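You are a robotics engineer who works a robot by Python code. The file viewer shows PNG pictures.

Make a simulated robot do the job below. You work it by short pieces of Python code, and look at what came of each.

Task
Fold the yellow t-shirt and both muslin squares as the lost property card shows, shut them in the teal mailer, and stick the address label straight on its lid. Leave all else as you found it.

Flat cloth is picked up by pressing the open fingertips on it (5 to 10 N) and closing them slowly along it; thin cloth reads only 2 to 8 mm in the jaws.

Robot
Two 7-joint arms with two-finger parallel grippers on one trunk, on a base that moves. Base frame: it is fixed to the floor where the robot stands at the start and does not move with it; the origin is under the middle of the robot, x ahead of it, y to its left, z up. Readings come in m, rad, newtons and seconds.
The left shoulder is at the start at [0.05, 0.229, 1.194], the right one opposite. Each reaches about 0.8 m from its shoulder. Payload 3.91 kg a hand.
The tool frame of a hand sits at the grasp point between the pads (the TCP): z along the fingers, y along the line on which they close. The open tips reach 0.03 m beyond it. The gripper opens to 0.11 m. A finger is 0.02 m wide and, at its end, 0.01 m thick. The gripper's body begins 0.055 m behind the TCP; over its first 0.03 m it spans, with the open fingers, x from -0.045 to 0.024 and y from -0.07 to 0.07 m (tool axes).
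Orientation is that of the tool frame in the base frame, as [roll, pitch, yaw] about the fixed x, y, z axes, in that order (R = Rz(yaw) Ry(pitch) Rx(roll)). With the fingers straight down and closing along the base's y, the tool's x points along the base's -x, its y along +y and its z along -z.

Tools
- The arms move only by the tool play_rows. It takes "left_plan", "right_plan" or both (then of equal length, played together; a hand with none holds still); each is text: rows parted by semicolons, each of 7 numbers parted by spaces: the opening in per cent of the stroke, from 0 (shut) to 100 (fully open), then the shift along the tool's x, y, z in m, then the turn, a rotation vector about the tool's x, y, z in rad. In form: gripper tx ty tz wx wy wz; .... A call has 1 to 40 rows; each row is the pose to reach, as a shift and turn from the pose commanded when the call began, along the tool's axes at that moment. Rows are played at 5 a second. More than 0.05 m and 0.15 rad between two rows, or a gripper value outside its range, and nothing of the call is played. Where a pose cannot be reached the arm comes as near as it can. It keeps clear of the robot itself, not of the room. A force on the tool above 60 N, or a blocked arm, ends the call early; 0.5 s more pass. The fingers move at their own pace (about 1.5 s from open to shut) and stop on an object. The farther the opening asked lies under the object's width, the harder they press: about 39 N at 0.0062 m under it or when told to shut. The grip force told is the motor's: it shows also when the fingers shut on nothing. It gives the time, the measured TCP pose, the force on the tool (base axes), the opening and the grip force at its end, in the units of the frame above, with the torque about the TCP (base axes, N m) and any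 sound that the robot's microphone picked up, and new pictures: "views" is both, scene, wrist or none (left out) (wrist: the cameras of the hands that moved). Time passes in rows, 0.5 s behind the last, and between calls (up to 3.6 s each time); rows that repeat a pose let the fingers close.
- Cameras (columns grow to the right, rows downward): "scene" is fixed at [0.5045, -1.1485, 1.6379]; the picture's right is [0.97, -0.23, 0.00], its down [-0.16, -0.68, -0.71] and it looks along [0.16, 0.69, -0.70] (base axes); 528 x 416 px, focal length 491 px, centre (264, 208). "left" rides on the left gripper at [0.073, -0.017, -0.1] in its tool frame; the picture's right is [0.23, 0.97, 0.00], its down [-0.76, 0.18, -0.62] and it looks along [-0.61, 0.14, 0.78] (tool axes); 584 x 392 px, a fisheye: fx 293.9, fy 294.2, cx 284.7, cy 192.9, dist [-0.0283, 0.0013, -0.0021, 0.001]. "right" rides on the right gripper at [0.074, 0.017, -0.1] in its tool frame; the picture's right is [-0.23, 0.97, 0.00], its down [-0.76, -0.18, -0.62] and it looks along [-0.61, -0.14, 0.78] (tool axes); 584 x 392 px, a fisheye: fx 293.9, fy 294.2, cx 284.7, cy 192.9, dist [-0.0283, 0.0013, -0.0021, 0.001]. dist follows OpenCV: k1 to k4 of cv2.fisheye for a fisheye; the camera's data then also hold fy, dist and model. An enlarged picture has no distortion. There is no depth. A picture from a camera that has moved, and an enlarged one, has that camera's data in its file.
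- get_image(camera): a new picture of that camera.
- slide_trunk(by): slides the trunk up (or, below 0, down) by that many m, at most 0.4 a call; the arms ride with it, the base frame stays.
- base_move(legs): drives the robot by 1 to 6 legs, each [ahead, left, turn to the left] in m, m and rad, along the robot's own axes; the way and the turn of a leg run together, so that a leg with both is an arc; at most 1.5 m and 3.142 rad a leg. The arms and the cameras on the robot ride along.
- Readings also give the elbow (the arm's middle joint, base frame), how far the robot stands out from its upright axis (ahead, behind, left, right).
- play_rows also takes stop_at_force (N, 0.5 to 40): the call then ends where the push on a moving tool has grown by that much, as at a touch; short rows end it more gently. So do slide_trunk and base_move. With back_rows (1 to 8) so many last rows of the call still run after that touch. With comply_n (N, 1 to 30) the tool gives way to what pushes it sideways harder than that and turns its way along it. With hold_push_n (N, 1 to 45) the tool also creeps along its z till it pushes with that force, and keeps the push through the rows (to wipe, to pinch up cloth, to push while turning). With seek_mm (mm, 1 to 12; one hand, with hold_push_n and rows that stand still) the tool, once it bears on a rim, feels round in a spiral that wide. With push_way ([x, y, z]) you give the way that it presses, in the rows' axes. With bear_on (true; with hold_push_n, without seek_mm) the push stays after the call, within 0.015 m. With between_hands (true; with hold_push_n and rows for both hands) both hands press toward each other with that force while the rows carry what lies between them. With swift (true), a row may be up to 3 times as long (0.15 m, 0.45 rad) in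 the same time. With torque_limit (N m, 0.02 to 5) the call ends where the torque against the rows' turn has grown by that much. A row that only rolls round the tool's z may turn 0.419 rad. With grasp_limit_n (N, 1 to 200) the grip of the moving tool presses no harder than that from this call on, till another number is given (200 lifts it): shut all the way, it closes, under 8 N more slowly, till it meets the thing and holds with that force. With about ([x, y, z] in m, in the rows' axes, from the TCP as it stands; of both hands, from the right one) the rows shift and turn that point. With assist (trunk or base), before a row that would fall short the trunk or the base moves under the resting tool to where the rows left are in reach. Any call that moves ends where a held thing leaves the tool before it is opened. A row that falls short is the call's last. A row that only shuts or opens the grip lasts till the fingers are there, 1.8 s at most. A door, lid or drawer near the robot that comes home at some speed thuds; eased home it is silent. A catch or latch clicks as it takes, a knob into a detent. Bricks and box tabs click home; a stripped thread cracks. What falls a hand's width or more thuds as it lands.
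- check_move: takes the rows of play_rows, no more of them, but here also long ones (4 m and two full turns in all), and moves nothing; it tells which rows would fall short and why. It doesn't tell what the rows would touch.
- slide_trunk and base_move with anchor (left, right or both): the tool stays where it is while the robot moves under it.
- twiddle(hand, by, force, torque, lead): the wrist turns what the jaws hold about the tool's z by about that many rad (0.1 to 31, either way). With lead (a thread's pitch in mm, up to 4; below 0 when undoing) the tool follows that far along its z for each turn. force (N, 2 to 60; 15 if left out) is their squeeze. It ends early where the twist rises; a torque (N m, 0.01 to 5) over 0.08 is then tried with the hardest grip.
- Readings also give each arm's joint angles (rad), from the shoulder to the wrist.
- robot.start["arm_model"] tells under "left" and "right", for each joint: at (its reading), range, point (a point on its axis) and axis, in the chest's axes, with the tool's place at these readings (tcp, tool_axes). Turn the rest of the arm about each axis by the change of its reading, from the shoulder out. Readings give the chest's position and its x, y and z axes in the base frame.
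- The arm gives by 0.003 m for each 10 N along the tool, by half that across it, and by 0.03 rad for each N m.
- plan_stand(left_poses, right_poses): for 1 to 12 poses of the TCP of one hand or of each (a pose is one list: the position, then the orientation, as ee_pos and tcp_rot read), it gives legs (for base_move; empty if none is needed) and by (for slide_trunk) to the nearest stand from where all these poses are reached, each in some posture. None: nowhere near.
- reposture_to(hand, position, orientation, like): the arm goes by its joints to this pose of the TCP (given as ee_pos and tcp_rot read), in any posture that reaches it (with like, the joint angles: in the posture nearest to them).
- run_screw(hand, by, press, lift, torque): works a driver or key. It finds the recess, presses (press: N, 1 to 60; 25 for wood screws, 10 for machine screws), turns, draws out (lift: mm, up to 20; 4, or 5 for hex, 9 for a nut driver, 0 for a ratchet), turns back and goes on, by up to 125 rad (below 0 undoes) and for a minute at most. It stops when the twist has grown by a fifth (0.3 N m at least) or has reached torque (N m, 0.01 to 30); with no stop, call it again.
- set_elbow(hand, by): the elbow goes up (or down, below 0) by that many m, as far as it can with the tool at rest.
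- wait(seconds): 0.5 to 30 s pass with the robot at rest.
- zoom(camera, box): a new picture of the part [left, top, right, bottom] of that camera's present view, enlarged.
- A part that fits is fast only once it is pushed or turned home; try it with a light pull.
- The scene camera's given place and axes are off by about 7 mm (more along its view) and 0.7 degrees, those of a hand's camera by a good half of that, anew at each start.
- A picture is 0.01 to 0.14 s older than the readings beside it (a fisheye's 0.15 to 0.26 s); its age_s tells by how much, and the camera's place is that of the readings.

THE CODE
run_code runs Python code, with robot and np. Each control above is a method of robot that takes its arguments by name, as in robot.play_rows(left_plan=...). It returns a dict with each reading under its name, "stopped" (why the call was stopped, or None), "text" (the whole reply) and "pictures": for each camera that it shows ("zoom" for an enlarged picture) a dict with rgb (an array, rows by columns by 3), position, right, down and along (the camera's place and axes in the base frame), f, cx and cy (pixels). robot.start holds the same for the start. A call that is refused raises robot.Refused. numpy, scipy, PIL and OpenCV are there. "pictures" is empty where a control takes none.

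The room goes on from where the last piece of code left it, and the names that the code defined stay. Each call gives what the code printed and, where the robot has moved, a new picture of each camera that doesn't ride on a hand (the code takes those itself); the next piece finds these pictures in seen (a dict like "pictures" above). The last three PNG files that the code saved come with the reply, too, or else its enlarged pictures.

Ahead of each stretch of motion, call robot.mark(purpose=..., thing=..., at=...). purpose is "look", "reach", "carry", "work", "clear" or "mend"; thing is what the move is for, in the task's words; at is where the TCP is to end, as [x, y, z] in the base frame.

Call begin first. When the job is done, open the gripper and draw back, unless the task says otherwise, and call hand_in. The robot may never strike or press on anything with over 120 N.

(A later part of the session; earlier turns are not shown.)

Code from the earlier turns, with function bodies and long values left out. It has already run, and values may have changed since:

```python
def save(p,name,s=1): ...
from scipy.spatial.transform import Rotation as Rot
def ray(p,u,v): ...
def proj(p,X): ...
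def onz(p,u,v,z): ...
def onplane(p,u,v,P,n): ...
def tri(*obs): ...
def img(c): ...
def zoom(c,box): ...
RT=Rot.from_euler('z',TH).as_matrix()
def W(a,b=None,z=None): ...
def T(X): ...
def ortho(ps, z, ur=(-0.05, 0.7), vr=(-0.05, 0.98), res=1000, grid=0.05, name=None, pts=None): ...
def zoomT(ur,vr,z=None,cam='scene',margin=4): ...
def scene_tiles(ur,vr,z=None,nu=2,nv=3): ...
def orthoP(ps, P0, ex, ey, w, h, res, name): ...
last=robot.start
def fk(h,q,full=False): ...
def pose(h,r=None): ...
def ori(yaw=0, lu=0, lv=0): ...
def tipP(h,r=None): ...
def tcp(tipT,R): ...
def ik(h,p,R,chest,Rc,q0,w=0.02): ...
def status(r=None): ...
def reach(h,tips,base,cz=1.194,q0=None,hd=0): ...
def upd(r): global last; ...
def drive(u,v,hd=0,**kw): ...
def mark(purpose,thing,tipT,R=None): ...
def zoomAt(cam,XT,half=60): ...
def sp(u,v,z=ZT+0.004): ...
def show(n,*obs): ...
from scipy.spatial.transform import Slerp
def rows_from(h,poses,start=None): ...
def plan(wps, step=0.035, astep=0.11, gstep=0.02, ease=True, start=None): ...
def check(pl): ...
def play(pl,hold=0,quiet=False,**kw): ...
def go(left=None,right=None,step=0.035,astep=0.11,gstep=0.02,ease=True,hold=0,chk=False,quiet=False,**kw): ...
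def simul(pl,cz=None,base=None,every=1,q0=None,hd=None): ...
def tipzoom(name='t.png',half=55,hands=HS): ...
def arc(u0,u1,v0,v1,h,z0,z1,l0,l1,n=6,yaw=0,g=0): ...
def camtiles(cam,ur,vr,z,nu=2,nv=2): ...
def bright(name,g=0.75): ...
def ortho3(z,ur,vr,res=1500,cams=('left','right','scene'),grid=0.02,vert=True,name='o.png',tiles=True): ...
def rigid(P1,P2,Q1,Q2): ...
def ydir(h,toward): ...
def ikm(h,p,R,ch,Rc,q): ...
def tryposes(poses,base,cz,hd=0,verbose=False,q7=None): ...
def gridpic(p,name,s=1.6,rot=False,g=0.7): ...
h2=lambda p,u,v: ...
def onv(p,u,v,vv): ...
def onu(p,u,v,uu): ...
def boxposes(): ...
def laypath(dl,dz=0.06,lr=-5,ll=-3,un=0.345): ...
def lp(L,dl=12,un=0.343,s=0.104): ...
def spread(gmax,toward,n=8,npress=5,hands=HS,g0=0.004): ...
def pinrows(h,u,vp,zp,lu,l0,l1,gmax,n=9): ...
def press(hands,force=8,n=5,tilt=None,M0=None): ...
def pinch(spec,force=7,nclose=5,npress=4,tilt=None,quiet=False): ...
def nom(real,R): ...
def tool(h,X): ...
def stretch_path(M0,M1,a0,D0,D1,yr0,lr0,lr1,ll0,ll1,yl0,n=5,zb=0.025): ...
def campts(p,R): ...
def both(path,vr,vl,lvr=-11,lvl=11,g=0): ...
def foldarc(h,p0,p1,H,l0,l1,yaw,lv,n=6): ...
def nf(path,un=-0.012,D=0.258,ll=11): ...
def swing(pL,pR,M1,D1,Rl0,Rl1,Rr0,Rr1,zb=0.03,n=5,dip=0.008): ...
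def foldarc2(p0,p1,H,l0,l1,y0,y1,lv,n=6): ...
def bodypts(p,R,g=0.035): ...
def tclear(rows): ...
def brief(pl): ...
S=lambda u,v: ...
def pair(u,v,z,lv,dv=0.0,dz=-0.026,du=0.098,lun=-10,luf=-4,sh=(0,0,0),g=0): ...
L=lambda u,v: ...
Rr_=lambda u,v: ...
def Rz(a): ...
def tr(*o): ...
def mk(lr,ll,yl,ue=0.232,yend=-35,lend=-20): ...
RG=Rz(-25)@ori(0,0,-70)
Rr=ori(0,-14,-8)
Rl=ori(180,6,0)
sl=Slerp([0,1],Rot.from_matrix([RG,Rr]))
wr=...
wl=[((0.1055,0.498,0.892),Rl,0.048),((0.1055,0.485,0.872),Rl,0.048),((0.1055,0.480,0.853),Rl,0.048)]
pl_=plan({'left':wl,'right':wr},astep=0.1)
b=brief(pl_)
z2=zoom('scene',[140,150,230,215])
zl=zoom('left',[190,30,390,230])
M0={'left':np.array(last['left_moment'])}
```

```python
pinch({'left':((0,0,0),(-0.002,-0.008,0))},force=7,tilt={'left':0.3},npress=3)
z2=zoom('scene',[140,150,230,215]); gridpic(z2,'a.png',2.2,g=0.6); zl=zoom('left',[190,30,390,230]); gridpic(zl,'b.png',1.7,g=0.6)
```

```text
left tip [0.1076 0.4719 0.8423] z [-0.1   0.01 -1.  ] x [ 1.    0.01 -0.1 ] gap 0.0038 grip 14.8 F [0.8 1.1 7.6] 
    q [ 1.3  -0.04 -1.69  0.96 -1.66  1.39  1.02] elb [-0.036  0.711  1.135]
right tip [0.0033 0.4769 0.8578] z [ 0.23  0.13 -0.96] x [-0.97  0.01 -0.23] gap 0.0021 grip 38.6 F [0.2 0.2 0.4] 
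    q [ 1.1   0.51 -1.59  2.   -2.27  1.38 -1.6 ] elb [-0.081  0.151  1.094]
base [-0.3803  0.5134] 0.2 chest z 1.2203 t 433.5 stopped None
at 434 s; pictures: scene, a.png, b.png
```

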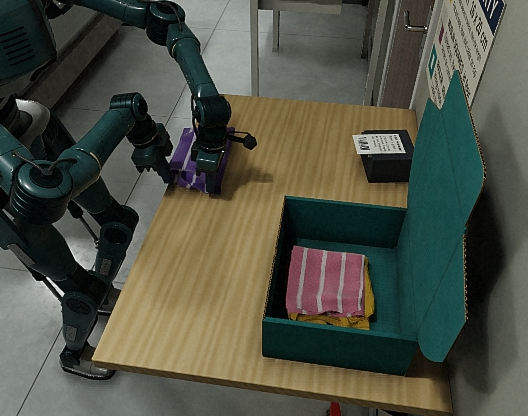

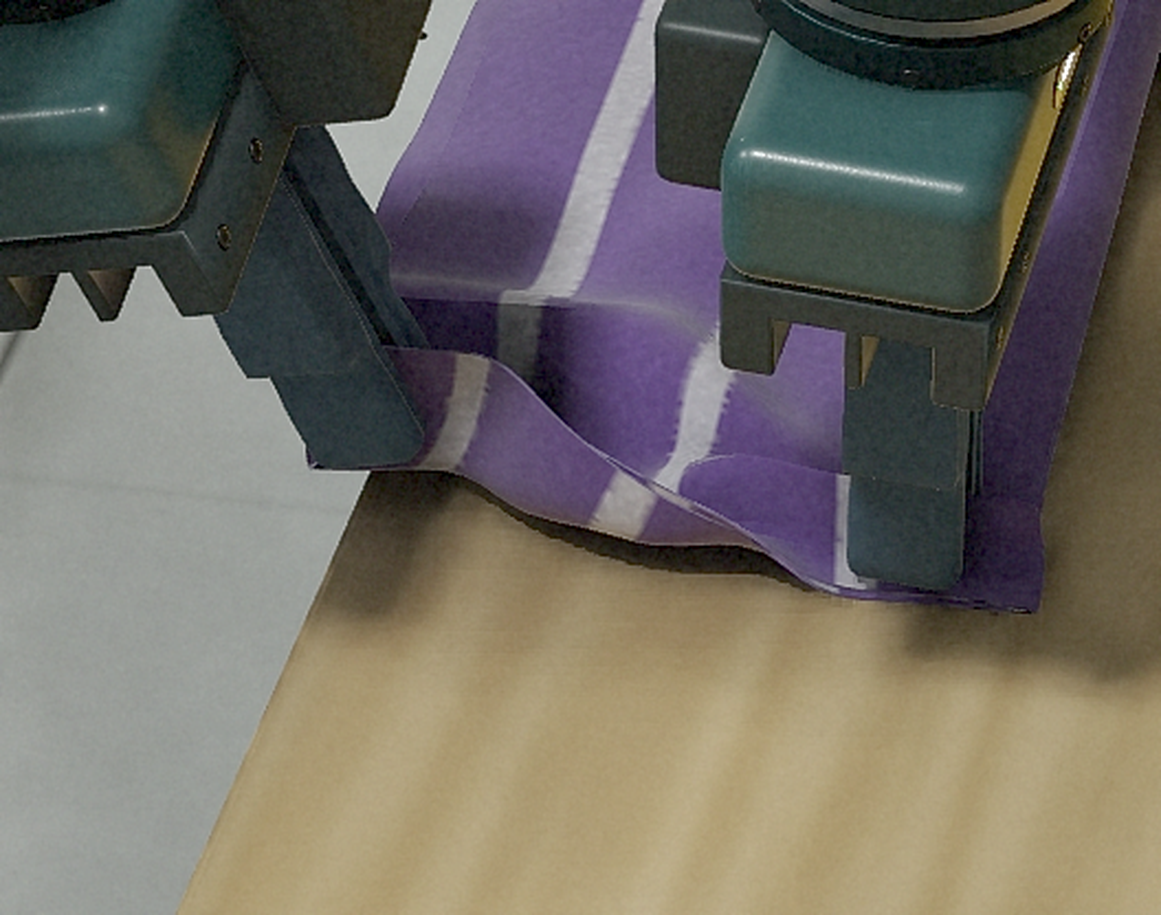

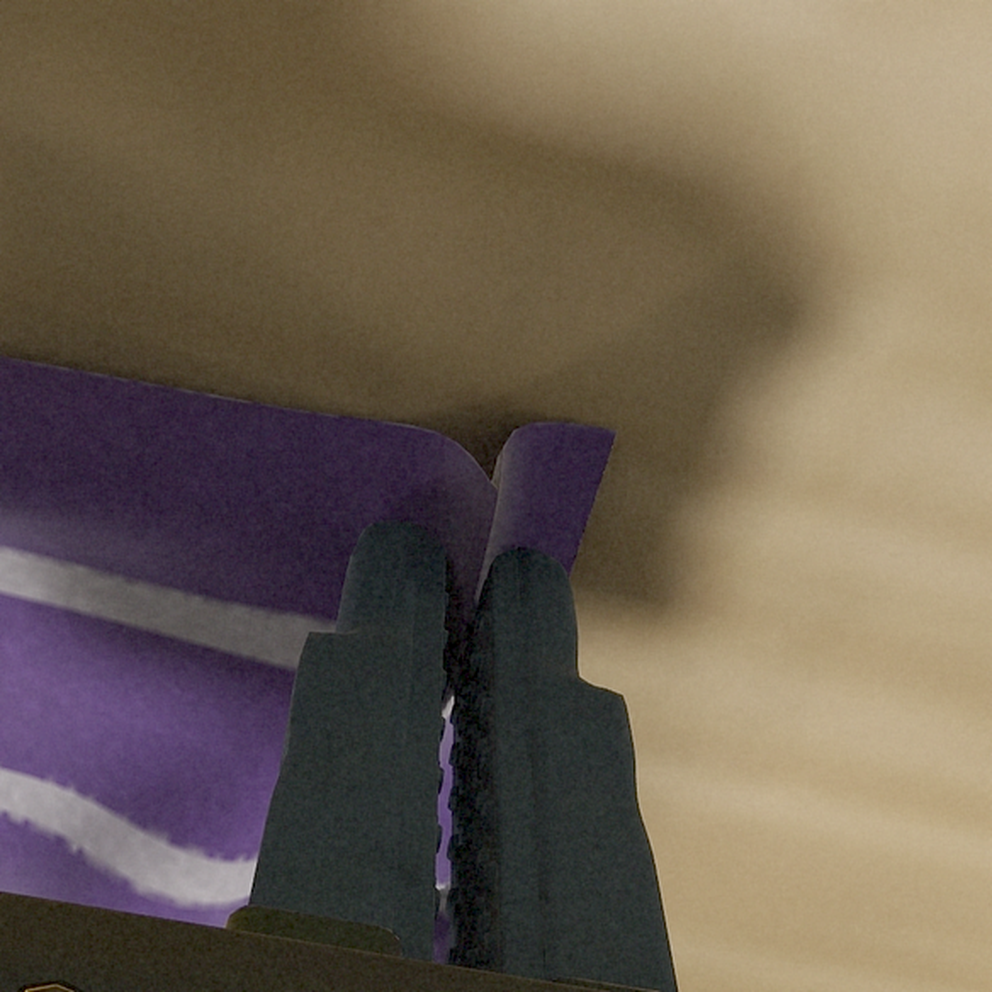

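```python
def liftp(zt,ut=0.127):
    P=[pair(0.005,0.484,0.895,-8,dv=-0.004,dz=-0.02,du=0.104,lun=-14,luf=4),
       pair(0.025,0.515,0.99,-6,dv=-0.002,dz=-0.028,du=0.104,lun=-14,luf=0),
       pair(0.07,0.52,1.10,-5,dz=-0.03,du=0.104,lun=-14,luf=-4),
       pair(ut,0.496,zt,-4,dz=-0.03,du=0.104,lun=-14,luf=-8)]
    return [p[0] for p in P],[p[1] for p in P]
for zt in (1.2,1.23,1.265):
    wl,wr=liftp(zt); print(zt,brief(plan({'left':wl,'right':wr},step=0.03)))
```

```text
1.2 (14, 'every row is in reach')
1.23 (15, 'every row is in reach')
1.265 (16, [('left', 'row 16', 'the arm is stretched', '0.014 m and 0.0')])
at 434 s; pictures: scene
```

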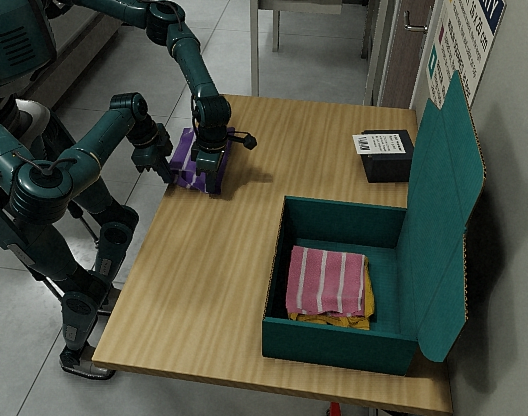

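```python
def liftp(zt,ut=0.127,luf=-8,lun=-14,lv=-4):
    P=[pair(0.005,0.484,0.895,-8,dv=-0.004,dz=-0.02,du=0.104,lun=-14,luf=4),
       pair(0.025,0.515,0.99,-6,dv=-0.002,dz=-0.028,du=0.104,lun=-14,luf=0),
       pair(0.07,0.52,1.12,-5,dz=-0.03,du=0.104,lun=-15,luf=-6),
       pair(ut,0.496,zt,lv,dz=-0.03,du=0.104,lun=lun,luf=luf)]
    return [p[0] for p in P],[p[1] for p in P]
for a in [(1.265,0.127,-13,-17,-4),(1.265,0.127,-15,-18,-2)]:
    wl,wr=liftp(*a); print(a,brief(plan({'left':wl,'right':wr},step=0.03)))
```

```text
(1.265, 0.127, -13, -17, -4) (16, 'every row is in reach')
(1.265, 0.127, -15, -18, -2) (16, 'every row is in reach')
at 434 s; pictures: scene
```

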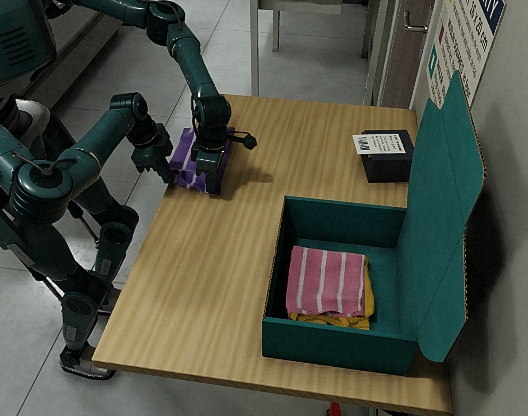

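```python
wl,wr=liftp(1.265,0.127,-13,-17,-4)
mark('carry','purple muslin square',wr[-1][0],wr[-1][1])
go(left=wl,right=wr,step=0.028)
```

```text
left joints allow a turn about the tool's z of: [0.0, 0.0]
right joints allow a turn about the tool's z of: [0.0, -0.873]
left tip [0.2317 0.4967 1.231 ] z [ 0.21 -0.15 -0.97] x [0.98 0.01 0.21] gap 0.0038 grip 13.9 F [-2.1 -0.7  1.7] 
    q [ 1.99 -0.14 -1.63  0.45 -1.28  1.64  0.62] elb [-0.055  0.679  1.344]
right tip [0.1272 0.4958 1.2641] z [ 0.29  0.07 -0.95] x [-0.96  0.02 -0.29] gap 0.0021 grip 38.8 F [ 2.6 -0.2 -1.6] 
    q [ 2.    0.23 -1.35  1.31 -1.48  1.78 -2.02] elb [-0.055  0.233  1.352]
base [-0.3803  0.5133] 0.2 chest z 1.2213 t 437.9 stopped None
at 438 s; pictures: scene
```

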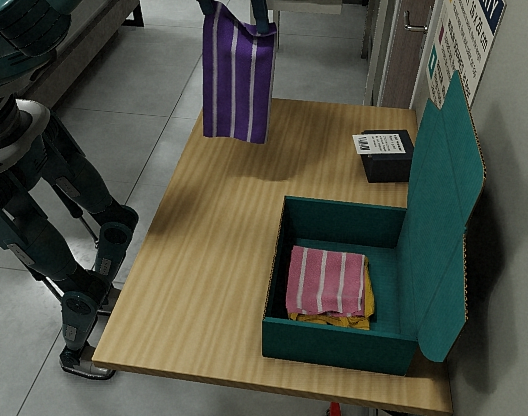

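```python
zs=zoom('scene',[130,10,290,180]); gridpic(zs,'a.png',2.2,g=0.6); pr=img('right'); pl=img('left'); gridpic(pr,'b.png',1.7,g=0.6); gridpic(pl,'c.png',1.7,g=0.6)
```

```text
at 439 s; pictures: a.png, b.png, c.png
```

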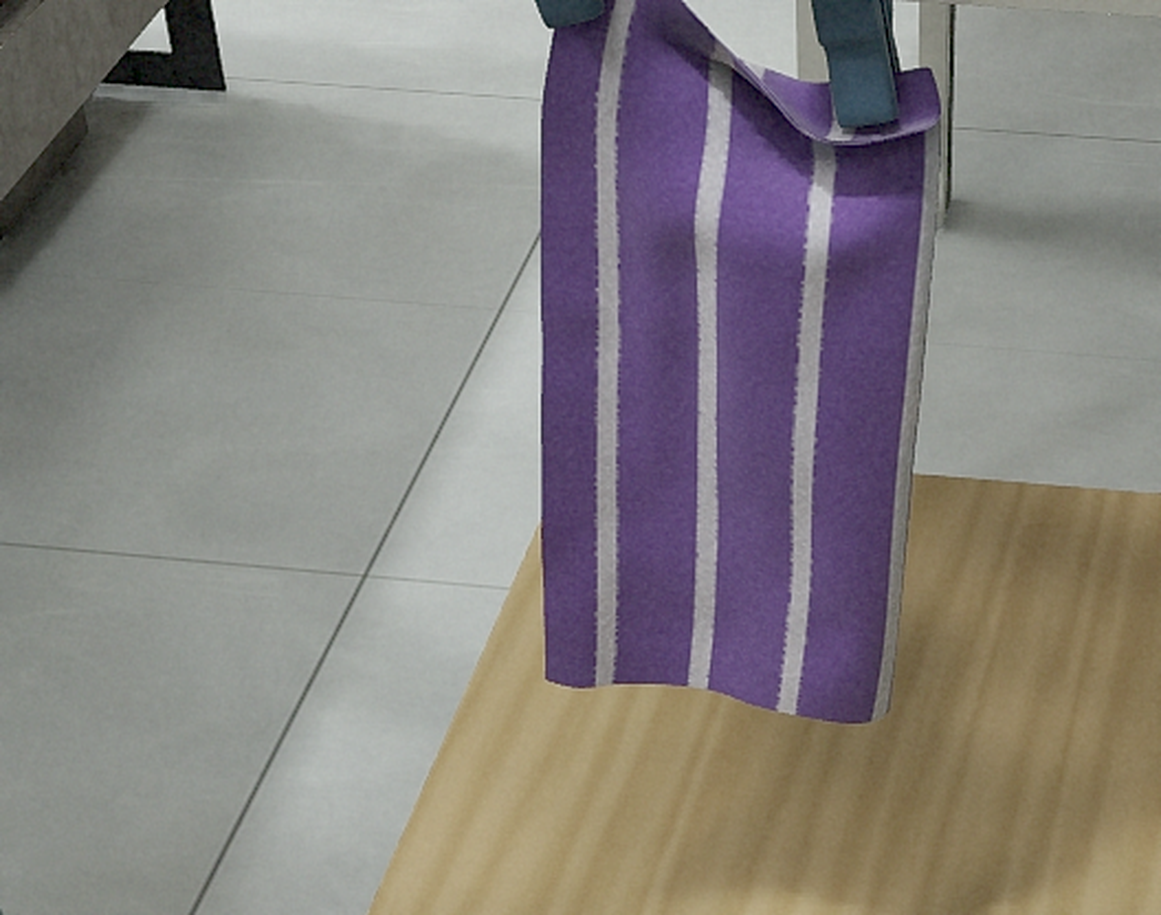

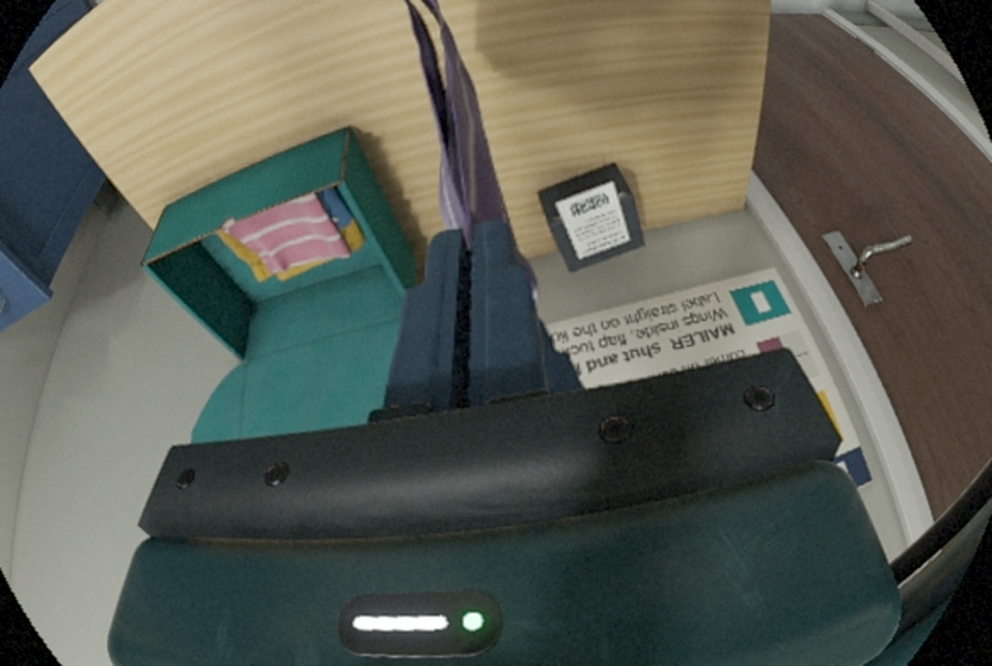

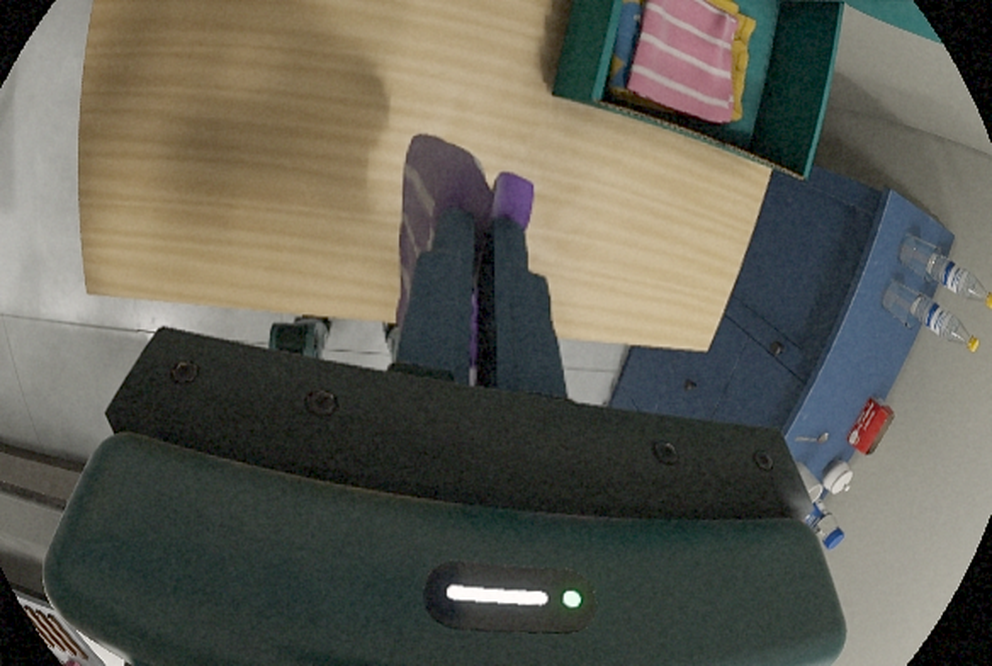

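```python
zl=zoom('left',[200,70,320,200]); zr=zoom('right',[210,0,330,140]); gridpic(zl,'a.png',1.7,g=0.55); gridpic(zr,'b.png',1.7,g=0.55)
for v in (0.49,0.50,0.51):
    print(onv(zs,546/2.2,682/2.2,v),onv(zs,885/2.2,718/2.2,v))
print(T(zl['position']),T(zr['position']))
```

```text
[0.0995 0.49   0.9728] [0.2432 0.49   0.9695]
[0.0965 0.5    0.9652] [0.2418 0.5    0.9618]
[0.0935 0.51   0.9576] [0.2405 0.51   0.9542]
[0.2778 0.5328 1.3703] [0.0187 0.5051 1.3675]
at 439 s; pictures: a.png, b.png
```

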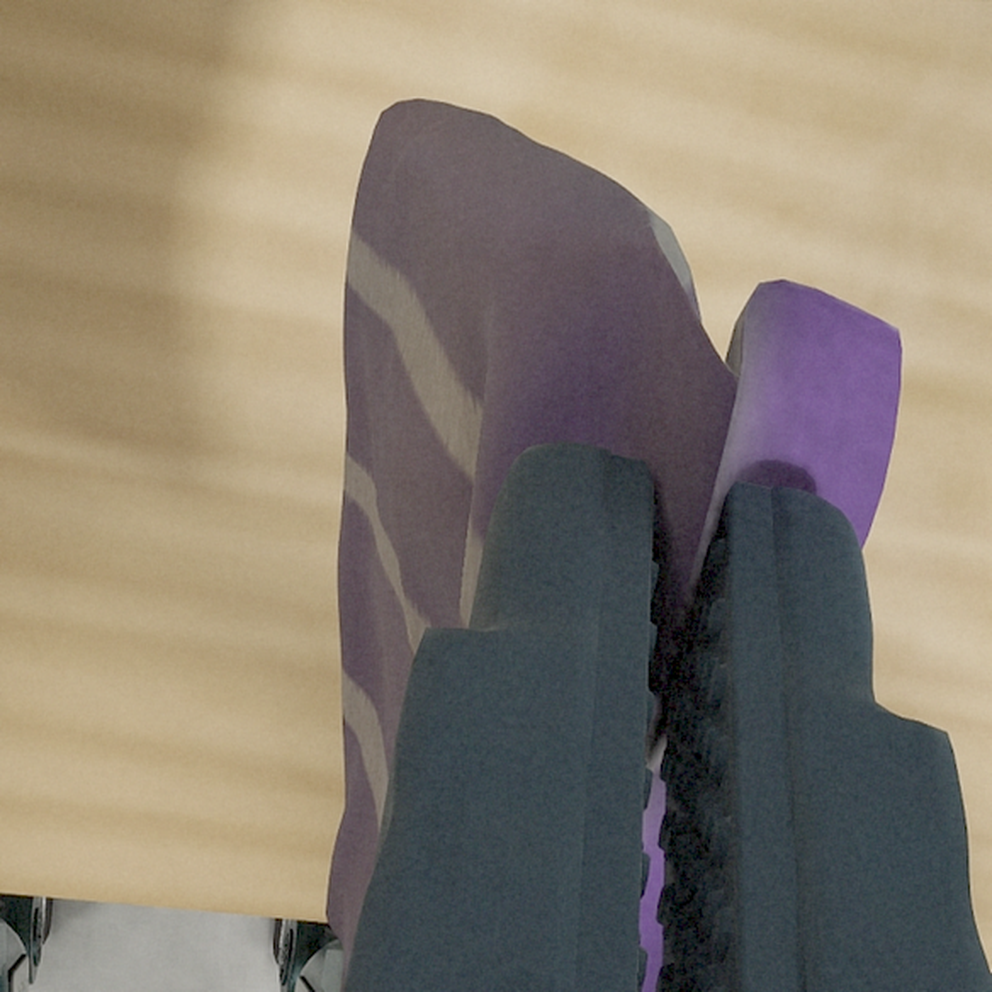

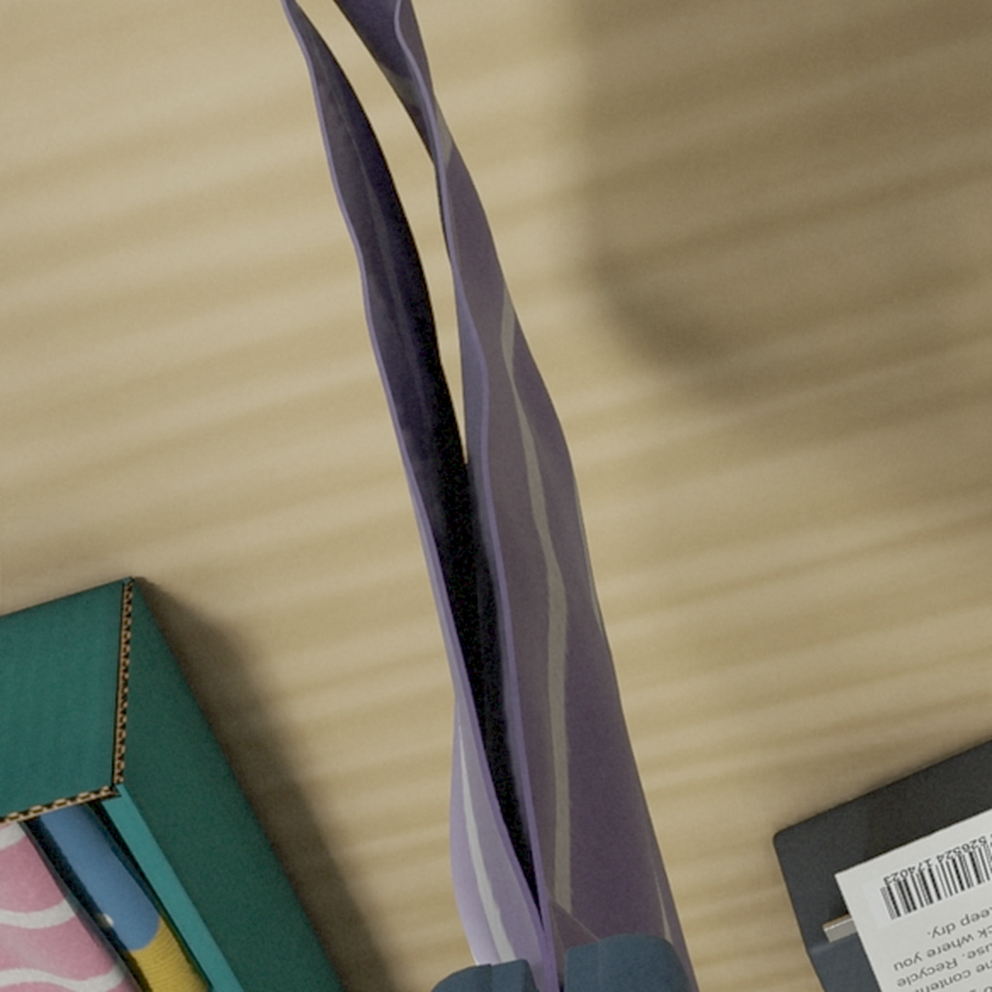

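```python
for a in [(600,684),(700,688),(790,712)]: print('front stripes',onv(zs,a[0]/2.2,a[1]/2.2,0.49))
for a,u in [((348,260),0.205),((345,480),0.165),((343,700),0.126),((328,915),0.097)]:
    print(onu(zl,a[0]/1.7,a[1]/1.7,u),T(onz(zl,a[0]/1.7,a[1]/1.7,0.97)))
zr2=zoom('right',[215,0,275,40]); gridpic(zr2,'a.png',1.7,g=0.5)
for a in [(285,0),(337,0),(400,0),(410,0)]: print(T(onz(zr,a[0]/1.7,a[1]/1.7,0.97)),onu(zr,a[0]/1.7,a[1]/1.7,0.098))
```

```text
front stripes [0.1228 0.49   0.9742]
front stripes [0.1654 0.49   0.9766]
front stripes [0.2032 0.49   0.9683]
[0.205  0.5043 0.9298] [0.2116 0.5069 0.97  ]
[0.165  0.5006 0.9501] [0.1703 0.5022 0.97  ]
[0.126  0.497  0.9735] [0.1247 0.4967 0.97  ]
[0.097  0.4978 1.0138] [0.0748 0.4935 0.97  ]
[0.1232 0.4724 0.97  ] [0.098  0.4803 1.0659]
[0.1258 0.4824 0.97  ] [0.098  0.4883 1.0732]
[0.129  0.4945 0.97  ] [0.098  0.4975 1.0816]
[0.1295 0.4965 0.97  ] [0.098  0.4989 1.083 ]
at 439 s; pictures: a.png
```

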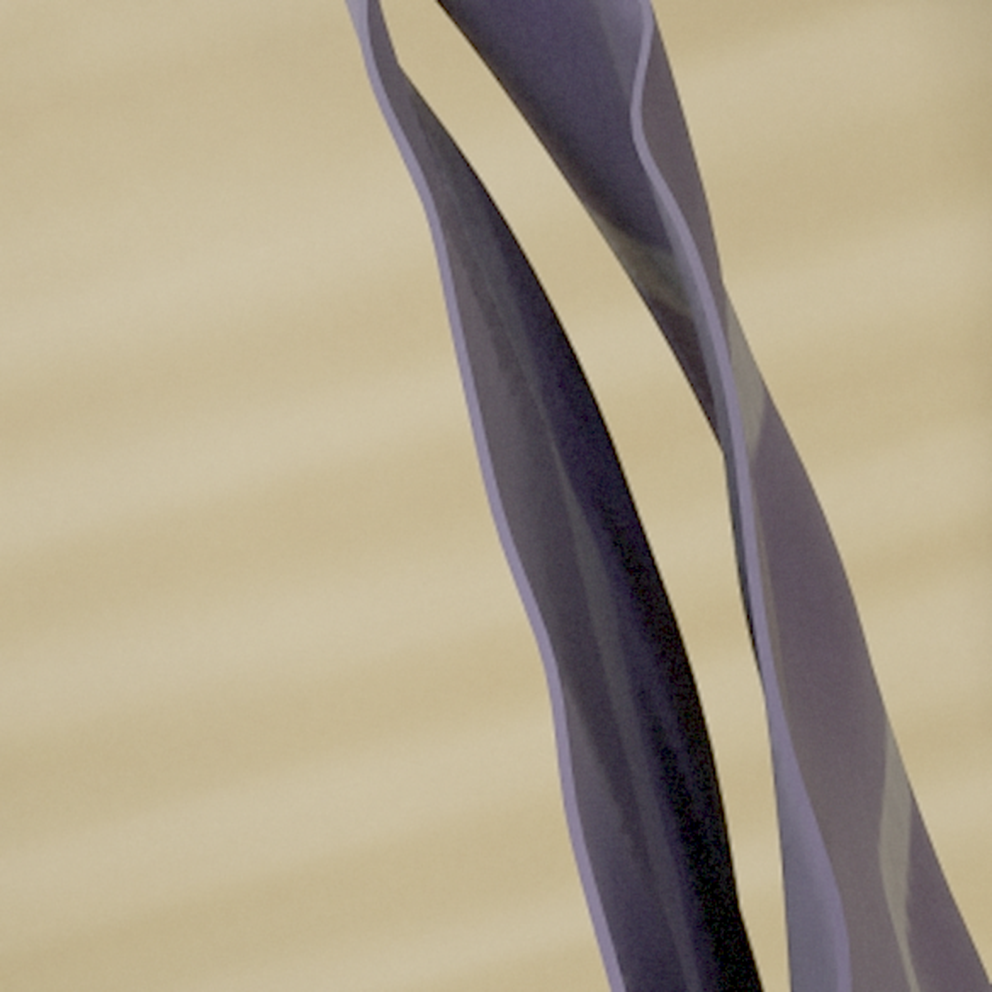

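```python
mark('carry','purple muslin square',(0.345,0.138,1.264),pose('right')[1])
drive(-0.162,0.155); status()
```

```text
left tip [0.4485 0.1283 1.2309] z [ 0.21 -0.15 -0.97] x [0.98 0.01 0.21] gap 0.0038 grip 14.3 F [-2.1 -0.5  1.7] 
    q [ 1.99 -0.14 -1.63  0.45 -1.28  1.63  0.62] elb [0.163 0.311 1.344]
right tip [0.3437 0.1277 1.2639] z [ 0.29  0.06 -0.95] x [-0.96  0.02 -0.29] gap 0.0021 grip 38.6 F [ 2.6  0.  -1.7] 
    q [ 2.    0.23 -1.35  1.31 -1.48  1.78 -2.01] elb [ 0.161 -0.135  1.352]
base [-0.1661  0.1474] -0.1 chest z 1.2214 t 442.4 stopped None
at 443 s; pictures: scene
```

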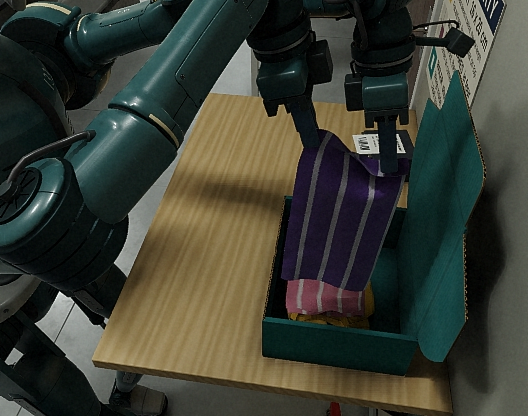

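```python
zs=zoom('scene',[240,120,440,350]); gridpic(zs,'a.png',2.2,g=0.6); pr=img('right'); pl=img('left'); gridpic(pr,'b.png',1.7,g=0.6); gridpic(pl,'c.png',1.7,g=0.6)
```

```text
at 443 s; pictures: a.png, b.png, c.png
```

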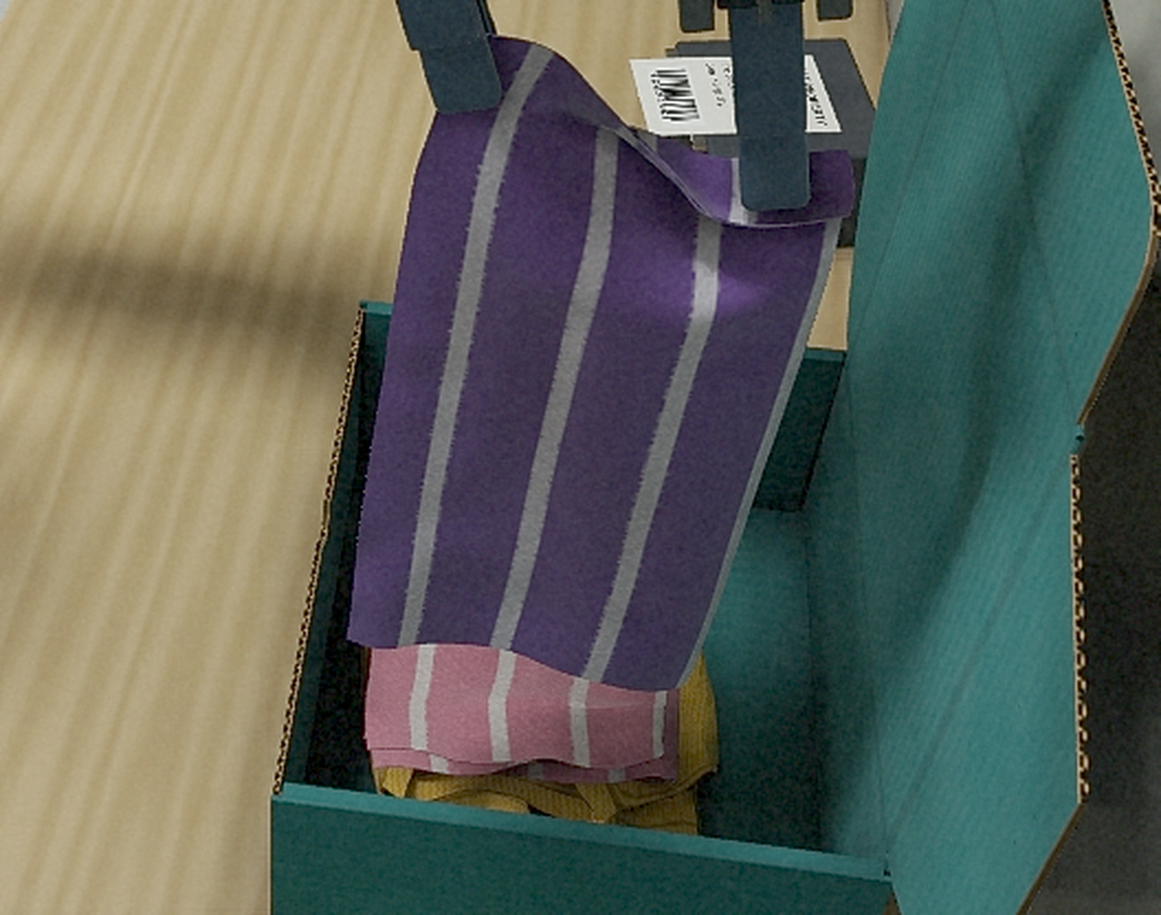

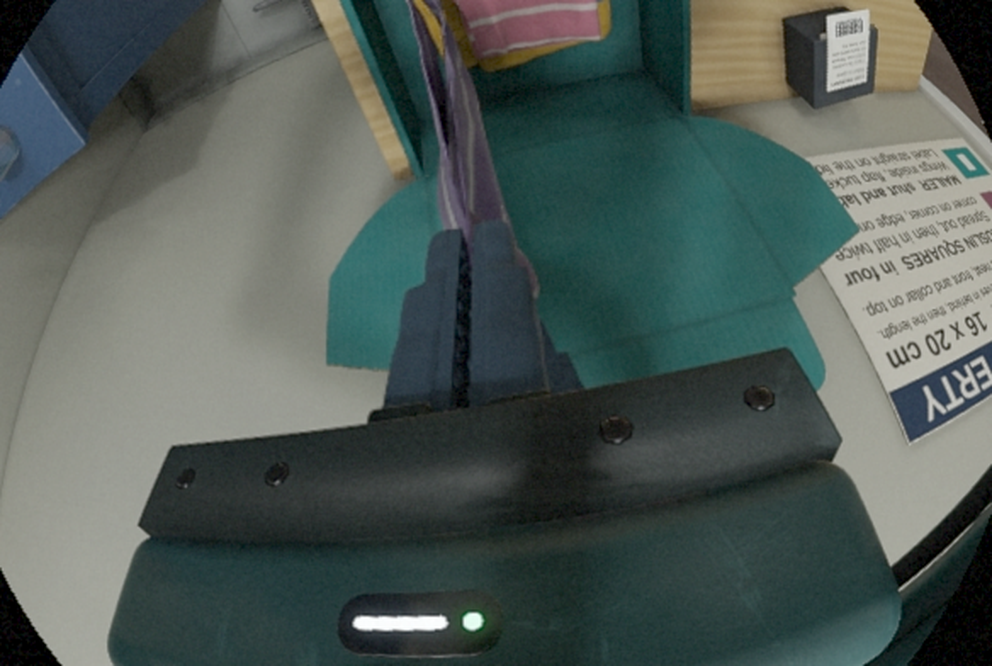

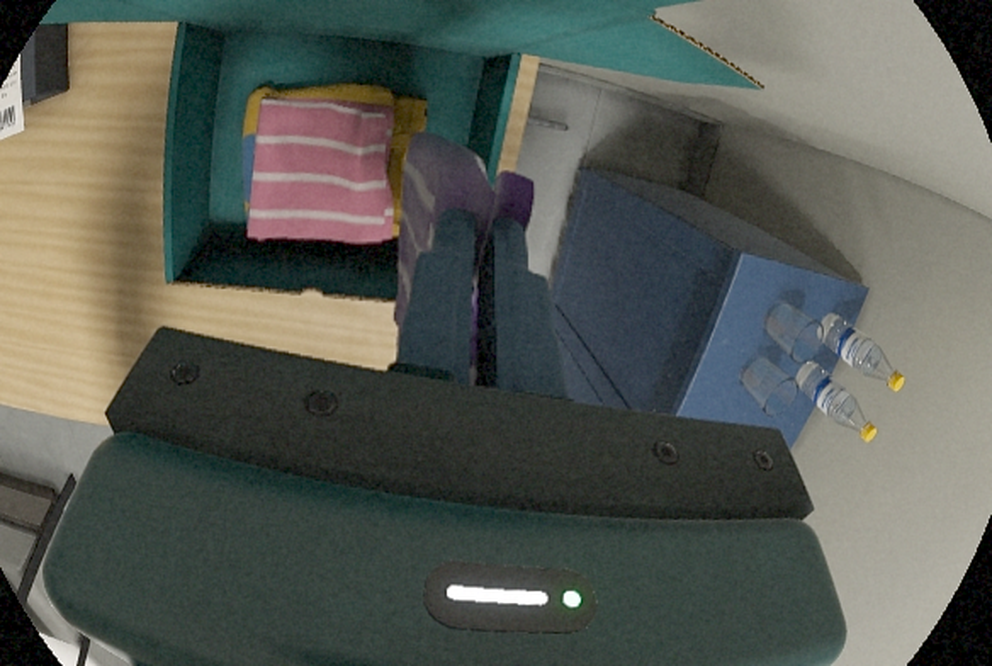

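```python
for n in ['path','p2','wl2','wr2','P','w']:
    v=globals()[n]
    print(n,[ (np.round(x[0],3).tolist() if hasattr(x[0],'__len__') and not isinstance(x[0],tuple) else (np.round(x[0][0],3).tolist(),np.round(x[1][0],3).tolist()) if isinstance(x[0],tuple) and len(x)==2 else x) for x in v][:8])
for a in [(348,637),(680,688)]: print(T(onz(zs,a[0]/2.2,a[1]/2.2,0.972)))
for a in [(262,100),(390,102),(390,241),(248,238)]: print('pink',T(onz(pl,a[0]/1.7,a[1]/1.7,0.872)))
for a in [(165,282),(178,22),(395,300)]: print('rim',T(onz(pl,a[0]/1.7,a[1]/1.7,0.949)))
```

```text
path [(-0.045, 1.095, 0), (0.004, 1.05, 0), (0.084, 0.975, 0), (0.164, 0.905, 0), (0.232, 0.862, -2)]
p2 [(0.2, 1.1400000000000001, 0), (0.4, 1.002, 0), (0.33, 1.07, -36.0), (0.23, 0.99, -45), (0.20500000000000002, 0.998, -45)]
wl2 [[0.153, 0.723, 0.856], [0.127, 0.723, 0.867], ((0.16, 0.715, 0.91), array([[ 0.0418, -0.9808,  0.1904],
       [-0.9714, -0.0845, -0.2219],
       [ 0.2337, -0.1757, -0.9563]]), 0.035), ((0.262, 0.595, 0.9), array([[ 0.9226, -0.3633, -0.1297],
       [-0.3597, -0.9317,  0.0506],
       [-0.1392,  0.    , -0.9903]]), 0.06), ((0.262, 0.595, 0.842), array([[ 0.9226, -0.3633, -0.1297],
       [-0.3597, -0.9317,  0.0506],
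       [-0.1392,  0.    , -0.9903]]), 0.06)]
wr2 [[0.147, 0.464, 0.859], [0.121, 0.464, 0.87], ((0.13, 0.48, 0.91), array([[-0.0573,  0.9159,  0.3972],
       [ 0.9978,  0.0664, -0.0091],
       [-0.0347,  0.3958, -0.9177]]), 0.035), ((0.158, 0.595, 0.9), array([[-0.9226,  0.3633,  0.1297],
       [ 0.3597,  0.9317, -0.0506],
       [-0.1392,  0.    , -0.9903]]), 0.06), ((0.158, 0.595, 0.842), array([[-0.9226,  0.3633,  0.1297],
       [ 0.3597,  0.9317, -0.0506],
       [-0.1392,  0.    , -0.9903]]), 0.06)]
P [([0.449, 0.138, 1.12], [0.351, 0.138, 1.146]), ([0.449, 0.172, 1.106], [0.351, 0.172, 1.132]), ([0.449, 0.225, 1.059], [0.351, 0.225, 1.085]), ([0.449, 0.283, 0.999], [0.351, 0.283, 1.025])]
w [((0.18, 0.33, 1.06), array([[-0.2764,  0.9059,  0.3209],
       [ 0.7168, -0.0281,  0.6967],
       [ 0.6401,  0.4226, -0.6416]]), 0.04), [0.227, 0.493, 1.054], ((0.215, 0.562, 1.048), array([[ 0.0171,  0.9806,  0.1952],
       [ 0.0855, -0.1959,  0.9769],
       [ 0.9962,  0.    , -0.0872]]), 0.04)]
[0.3208 0.1168 0.972 ]
[0.4595 0.1104 0.972 ]
pink [0.4681 0.2838 0.872 ]
pink [0.4776 0.1562 0.872 ]
pink [0.3347 0.1342 0.872 ]
pink [0.3233 0.2867 0.872 ]
rim [0.3    0.3545 0.949 ]
rim [0.5403 0.3549 0.949 ]
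rim [0.303  0.1267 0.949 ]
at 443 s; pictures: none, as the robot has not moved
```

```python
def cd(l,r):
    a=np.array(l[0])+RT.T@(0.009*l[1][:,2]-0.01*l[1][:,0]); b=np.array(r[0])+RT.T@(-0.012*r[1][:,2]-0.01*r[1][:,0]); return np.linalg.norm(a-b)
print('now',cd((tipP('left'),pose('left')[1]),(tipP('right'),pose('right')[1])))
kw=dict(du=0.100,dz=-0.029,lun=-14,luf=-9)
P=[pair(0.350,0.142,1.21,-4,**kw),pair(0.350,0.148,1.166,-5,**kw),pair(0.350,0.180,1.148,-7,**kw),pair(0.350,0.232,1.098,-10,**kw),pair(0.350,0.295,1.025,-13,**kw)]
wl=[p[0] for p in P]; wr=[p[1] for p in P]
print([round(cd(*p),4) for p in P])
print(brief(plan({'left':wl,'right':wr},step=0.02)))
for l in wl:
    R=RT.T@l[1]; print('cam far',np.array(l[0])+0.11*R[:,0]-0.13*R[:,2])
```

```text
now 0.10790941479321149
[np.float64(0.1001), np.float64(0.1001), np.float64(0.1001), np.float64(0.1001), np.float64(0.1001)]
(17, 'every row is in reach')
cam far [0.5384 0.1612 1.3253]
cam far [0.5384 0.1648 1.2816]
cam far [0.5383 0.192  1.2641]
cam far [0.5383 0.2368 1.2145]
cam far [0.5383 0.2926 1.1416]
at 443 s; pictures: scene
```

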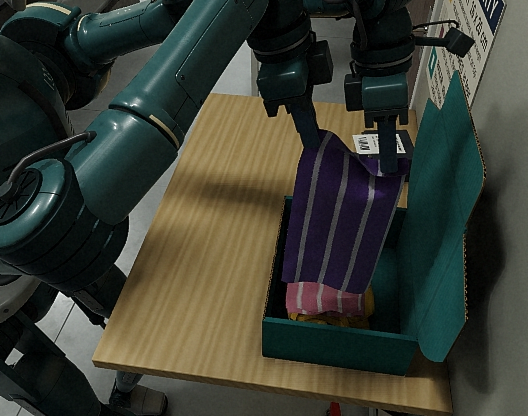

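```python
mark('work','purple muslin square',wr[-1][0],wr[-1][1])
go(left=wl,right=wr,step=0.018,stop_at_force=None) if False else go(left=wl,right=wr,step=0.018)
```

```text
left joints allow a turn about the tool's z of: [3.665, -2.269]
right joints allow a turn about the tool's z of: [1.396, -1.047]
left tip [0.4511 0.294  0.9956] z [ 0.15  0.02 -0.99] x [0.99 0.   0.15] gap 0.0038 grip 14.2 F [ 0.5 -0.7 -0.2] 
    q [ 1.69  0.38 -1.82  1.11 -1.5   1.33  0.74] elb [0.179 0.47  1.251]
right tip [0.3508 0.2943 1.0248] z [ 0.24  0.22 -0.95] x [-0.97  0.03 -0.24] gap 0.0021 grip 39.0 F [0.4 0.4 0.9] 
    q [ 1.58 -0.1  -1.55  1.18 -1.74  1.31 -1.84] elb [ 0.191 -0.035  1.225]
base [-0.1659  0.1472] -0.1 chest z 1.2214 t 447.4 stopped None
at 447 s; pictures: scene
```

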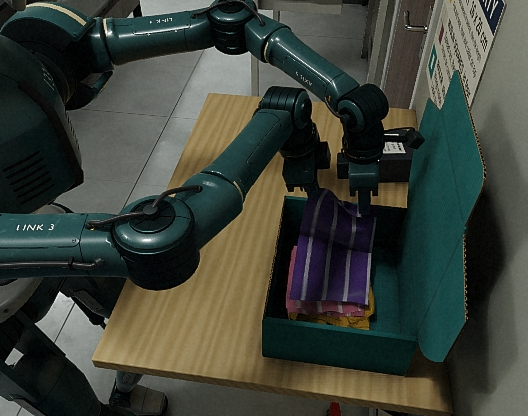

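```python
zs=zoom('scene',[260,200,400,340]); gridpic(zs,'a.png',2.2,g=0.55); pr=img('right'); pl=img('left'); gridpic(pr,'b.png',1.7,g=0.55); gridpic(pl,'c.png',1.7,g=0.55)
```

```text
at 448 s; pictures: a.png, b.png, c.png
```

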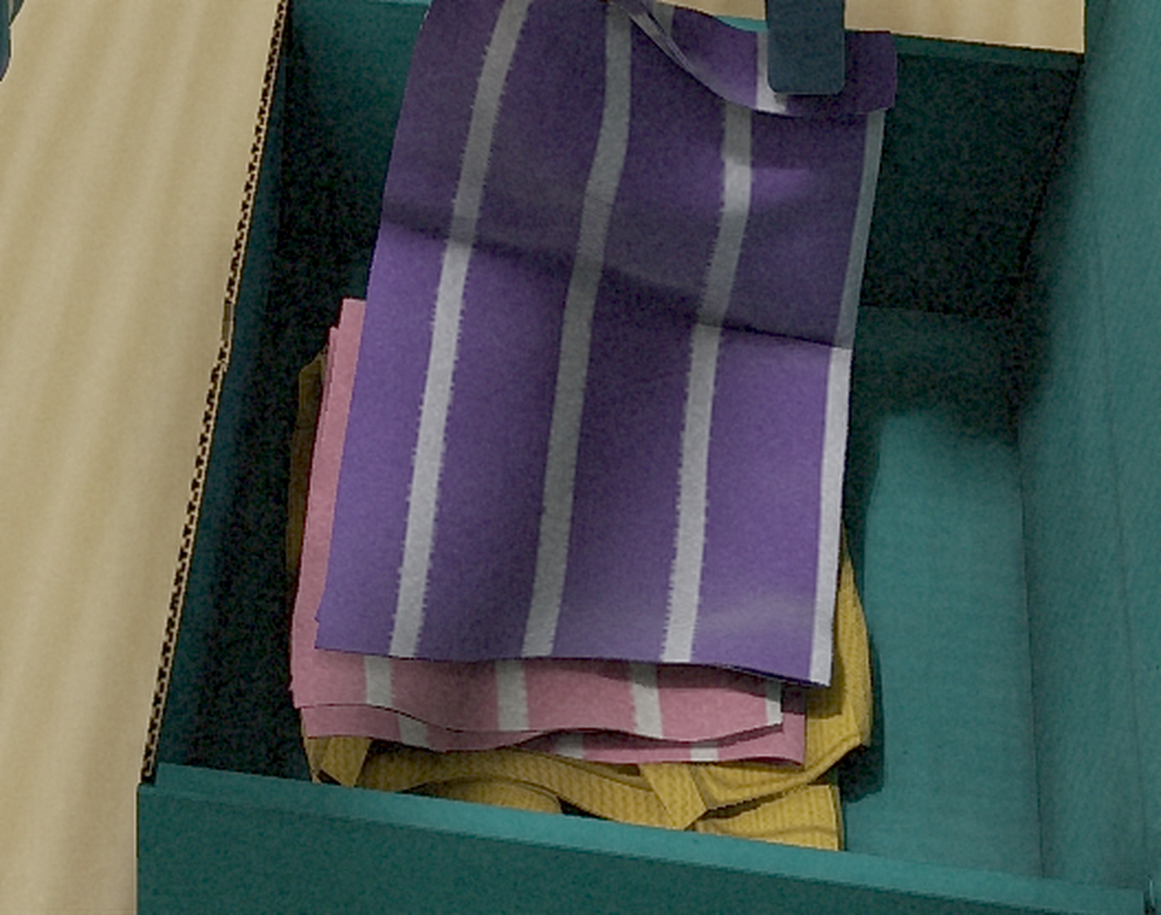

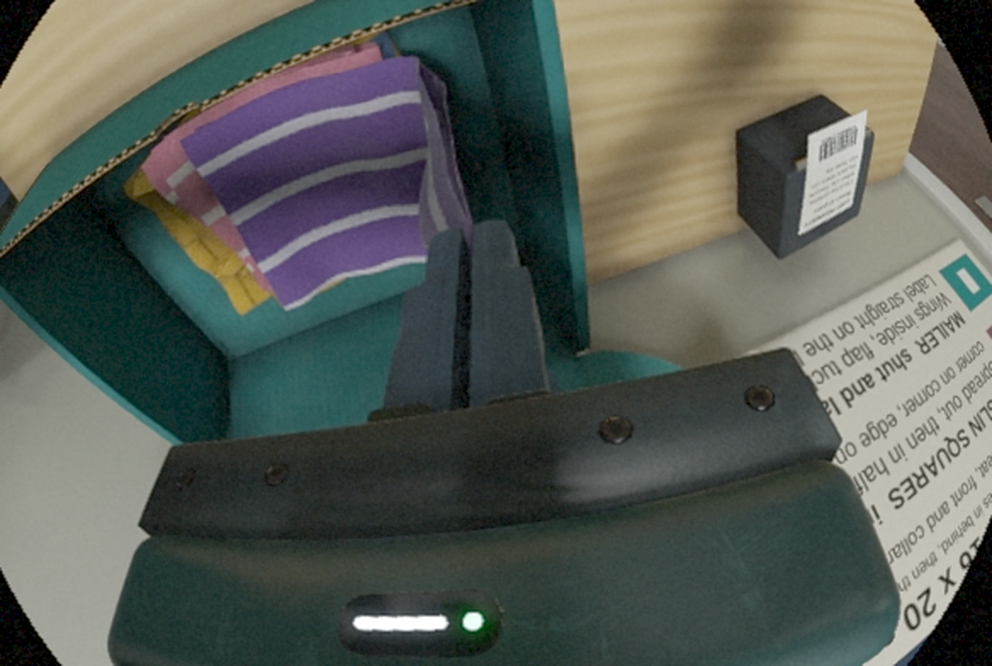

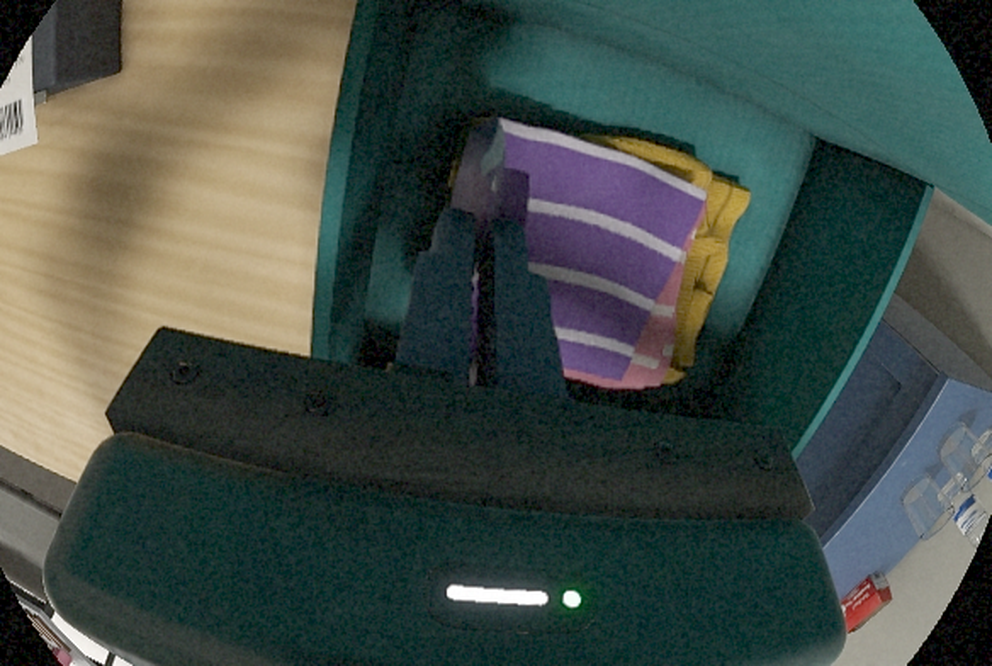

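```python
show('near corner',(zs,316/2.2,648/2.2),(pr,180/1.7,137/1.7))
show('far corner',(zs,829/2.2,684/2.2),(pr,286/1.7,309/1.7)); show('far corner L',(zs,829/2.2,684/2.2),(pl,706/1.7,192/1.7))
show('L7 end R',(zs,402/2.2,655/2.2),(pr,203/1.7,175/1.7)); show('L7 end L',(zs,402/2.2,655/2.2),(pl,632/1.7,352/1.7))
show('L5 end R',(zs,676/2.2,661/2.2),(pr,262/1.7,268/1.7)); show('L5 end L',(zs,676/2.2,661/2.2),(pl,682/1.7,257/1.7))
for z in (0.875,0.88):
    print('R',T(onz(pr,180/1.7,137/1.7,z)),T(onz(pr,286/1.7,309/1.7,z)),'bend',T(onz(pr,419/1.7,58/1.7,z)))
    print('L',T(onz(pl,622/1.7,381/1.7,z)),T(onz(pl,706/1.7,192/1.7,z)),'bend',T(onz(pl,499/1.7,119/1.7,z)))
    print('S',T(onz(zs,316/2.2,648/2.2,z)),T(onz(zs,829/2.2,684/2.2,z)),'bend',T(onz(zs,380/2.2,225/2.2,z)),T(onz(zs,852/2.2,349/2.2,z)))
z2=zoom('scene',[285,280,325,315]); gridpic(z2,'a.png',2,g=0.5); zr=zoom('right',[70,20,200,190]); gridpic(zr,'b.png',1.7,g=0.5)
```

```text
near corner [0.3316 0.1589 0.8585] [0.0024, 0.0024]
far corner [0.4788 0.1588 0.871 ] [0.001, 0.001]
far corner L [0.4774 0.1613 0.8692] [0.0025, 0.0025]
L7 end R [0.3587 0.1593 0.8607] [0.0002, 0.0002]
L7 end L [0.3567 0.1626 0.8581] [0.0025, 0.0025]
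L5 end R [0.4363 0.1618 0.87  ] [0.0003, 0.0003]
L5 end L [0.4343 0.1621 0.8709] [0.0023, 0.0023]
R [0.3243 0.1659 0.875 ] [0.4742 0.1605 0.875 ] bend [0.3386 0.3032 0.875 ]
L [0.3401 0.17   0.875 ] [0.4755 0.165  0.875 ] bend [0.4817 0.2901 0.875 ]
S [0.3345 0.1483 0.875 ] [0.4789 0.1568 0.875 ] bend [0.3376 0.313  0.875 ] [0.4868 0.2821 0.875 ]
R [0.3229 0.1682 0.88  ] [0.4698 0.1629 0.88  ] bend [0.3368 0.3029 0.88  ]
L [0.3433 0.1726 0.88  ] [0.4761 0.1677 0.88  ] bend [0.4821 0.2904 0.88  ]
S [0.3347 0.1448 0.88  ] [0.4782 0.1532 0.88  ] bend [0.3378 0.3084 0.88  ] [0.486  0.2777 0.88  ]
at 448 s; pictures: a.png, b.png
```

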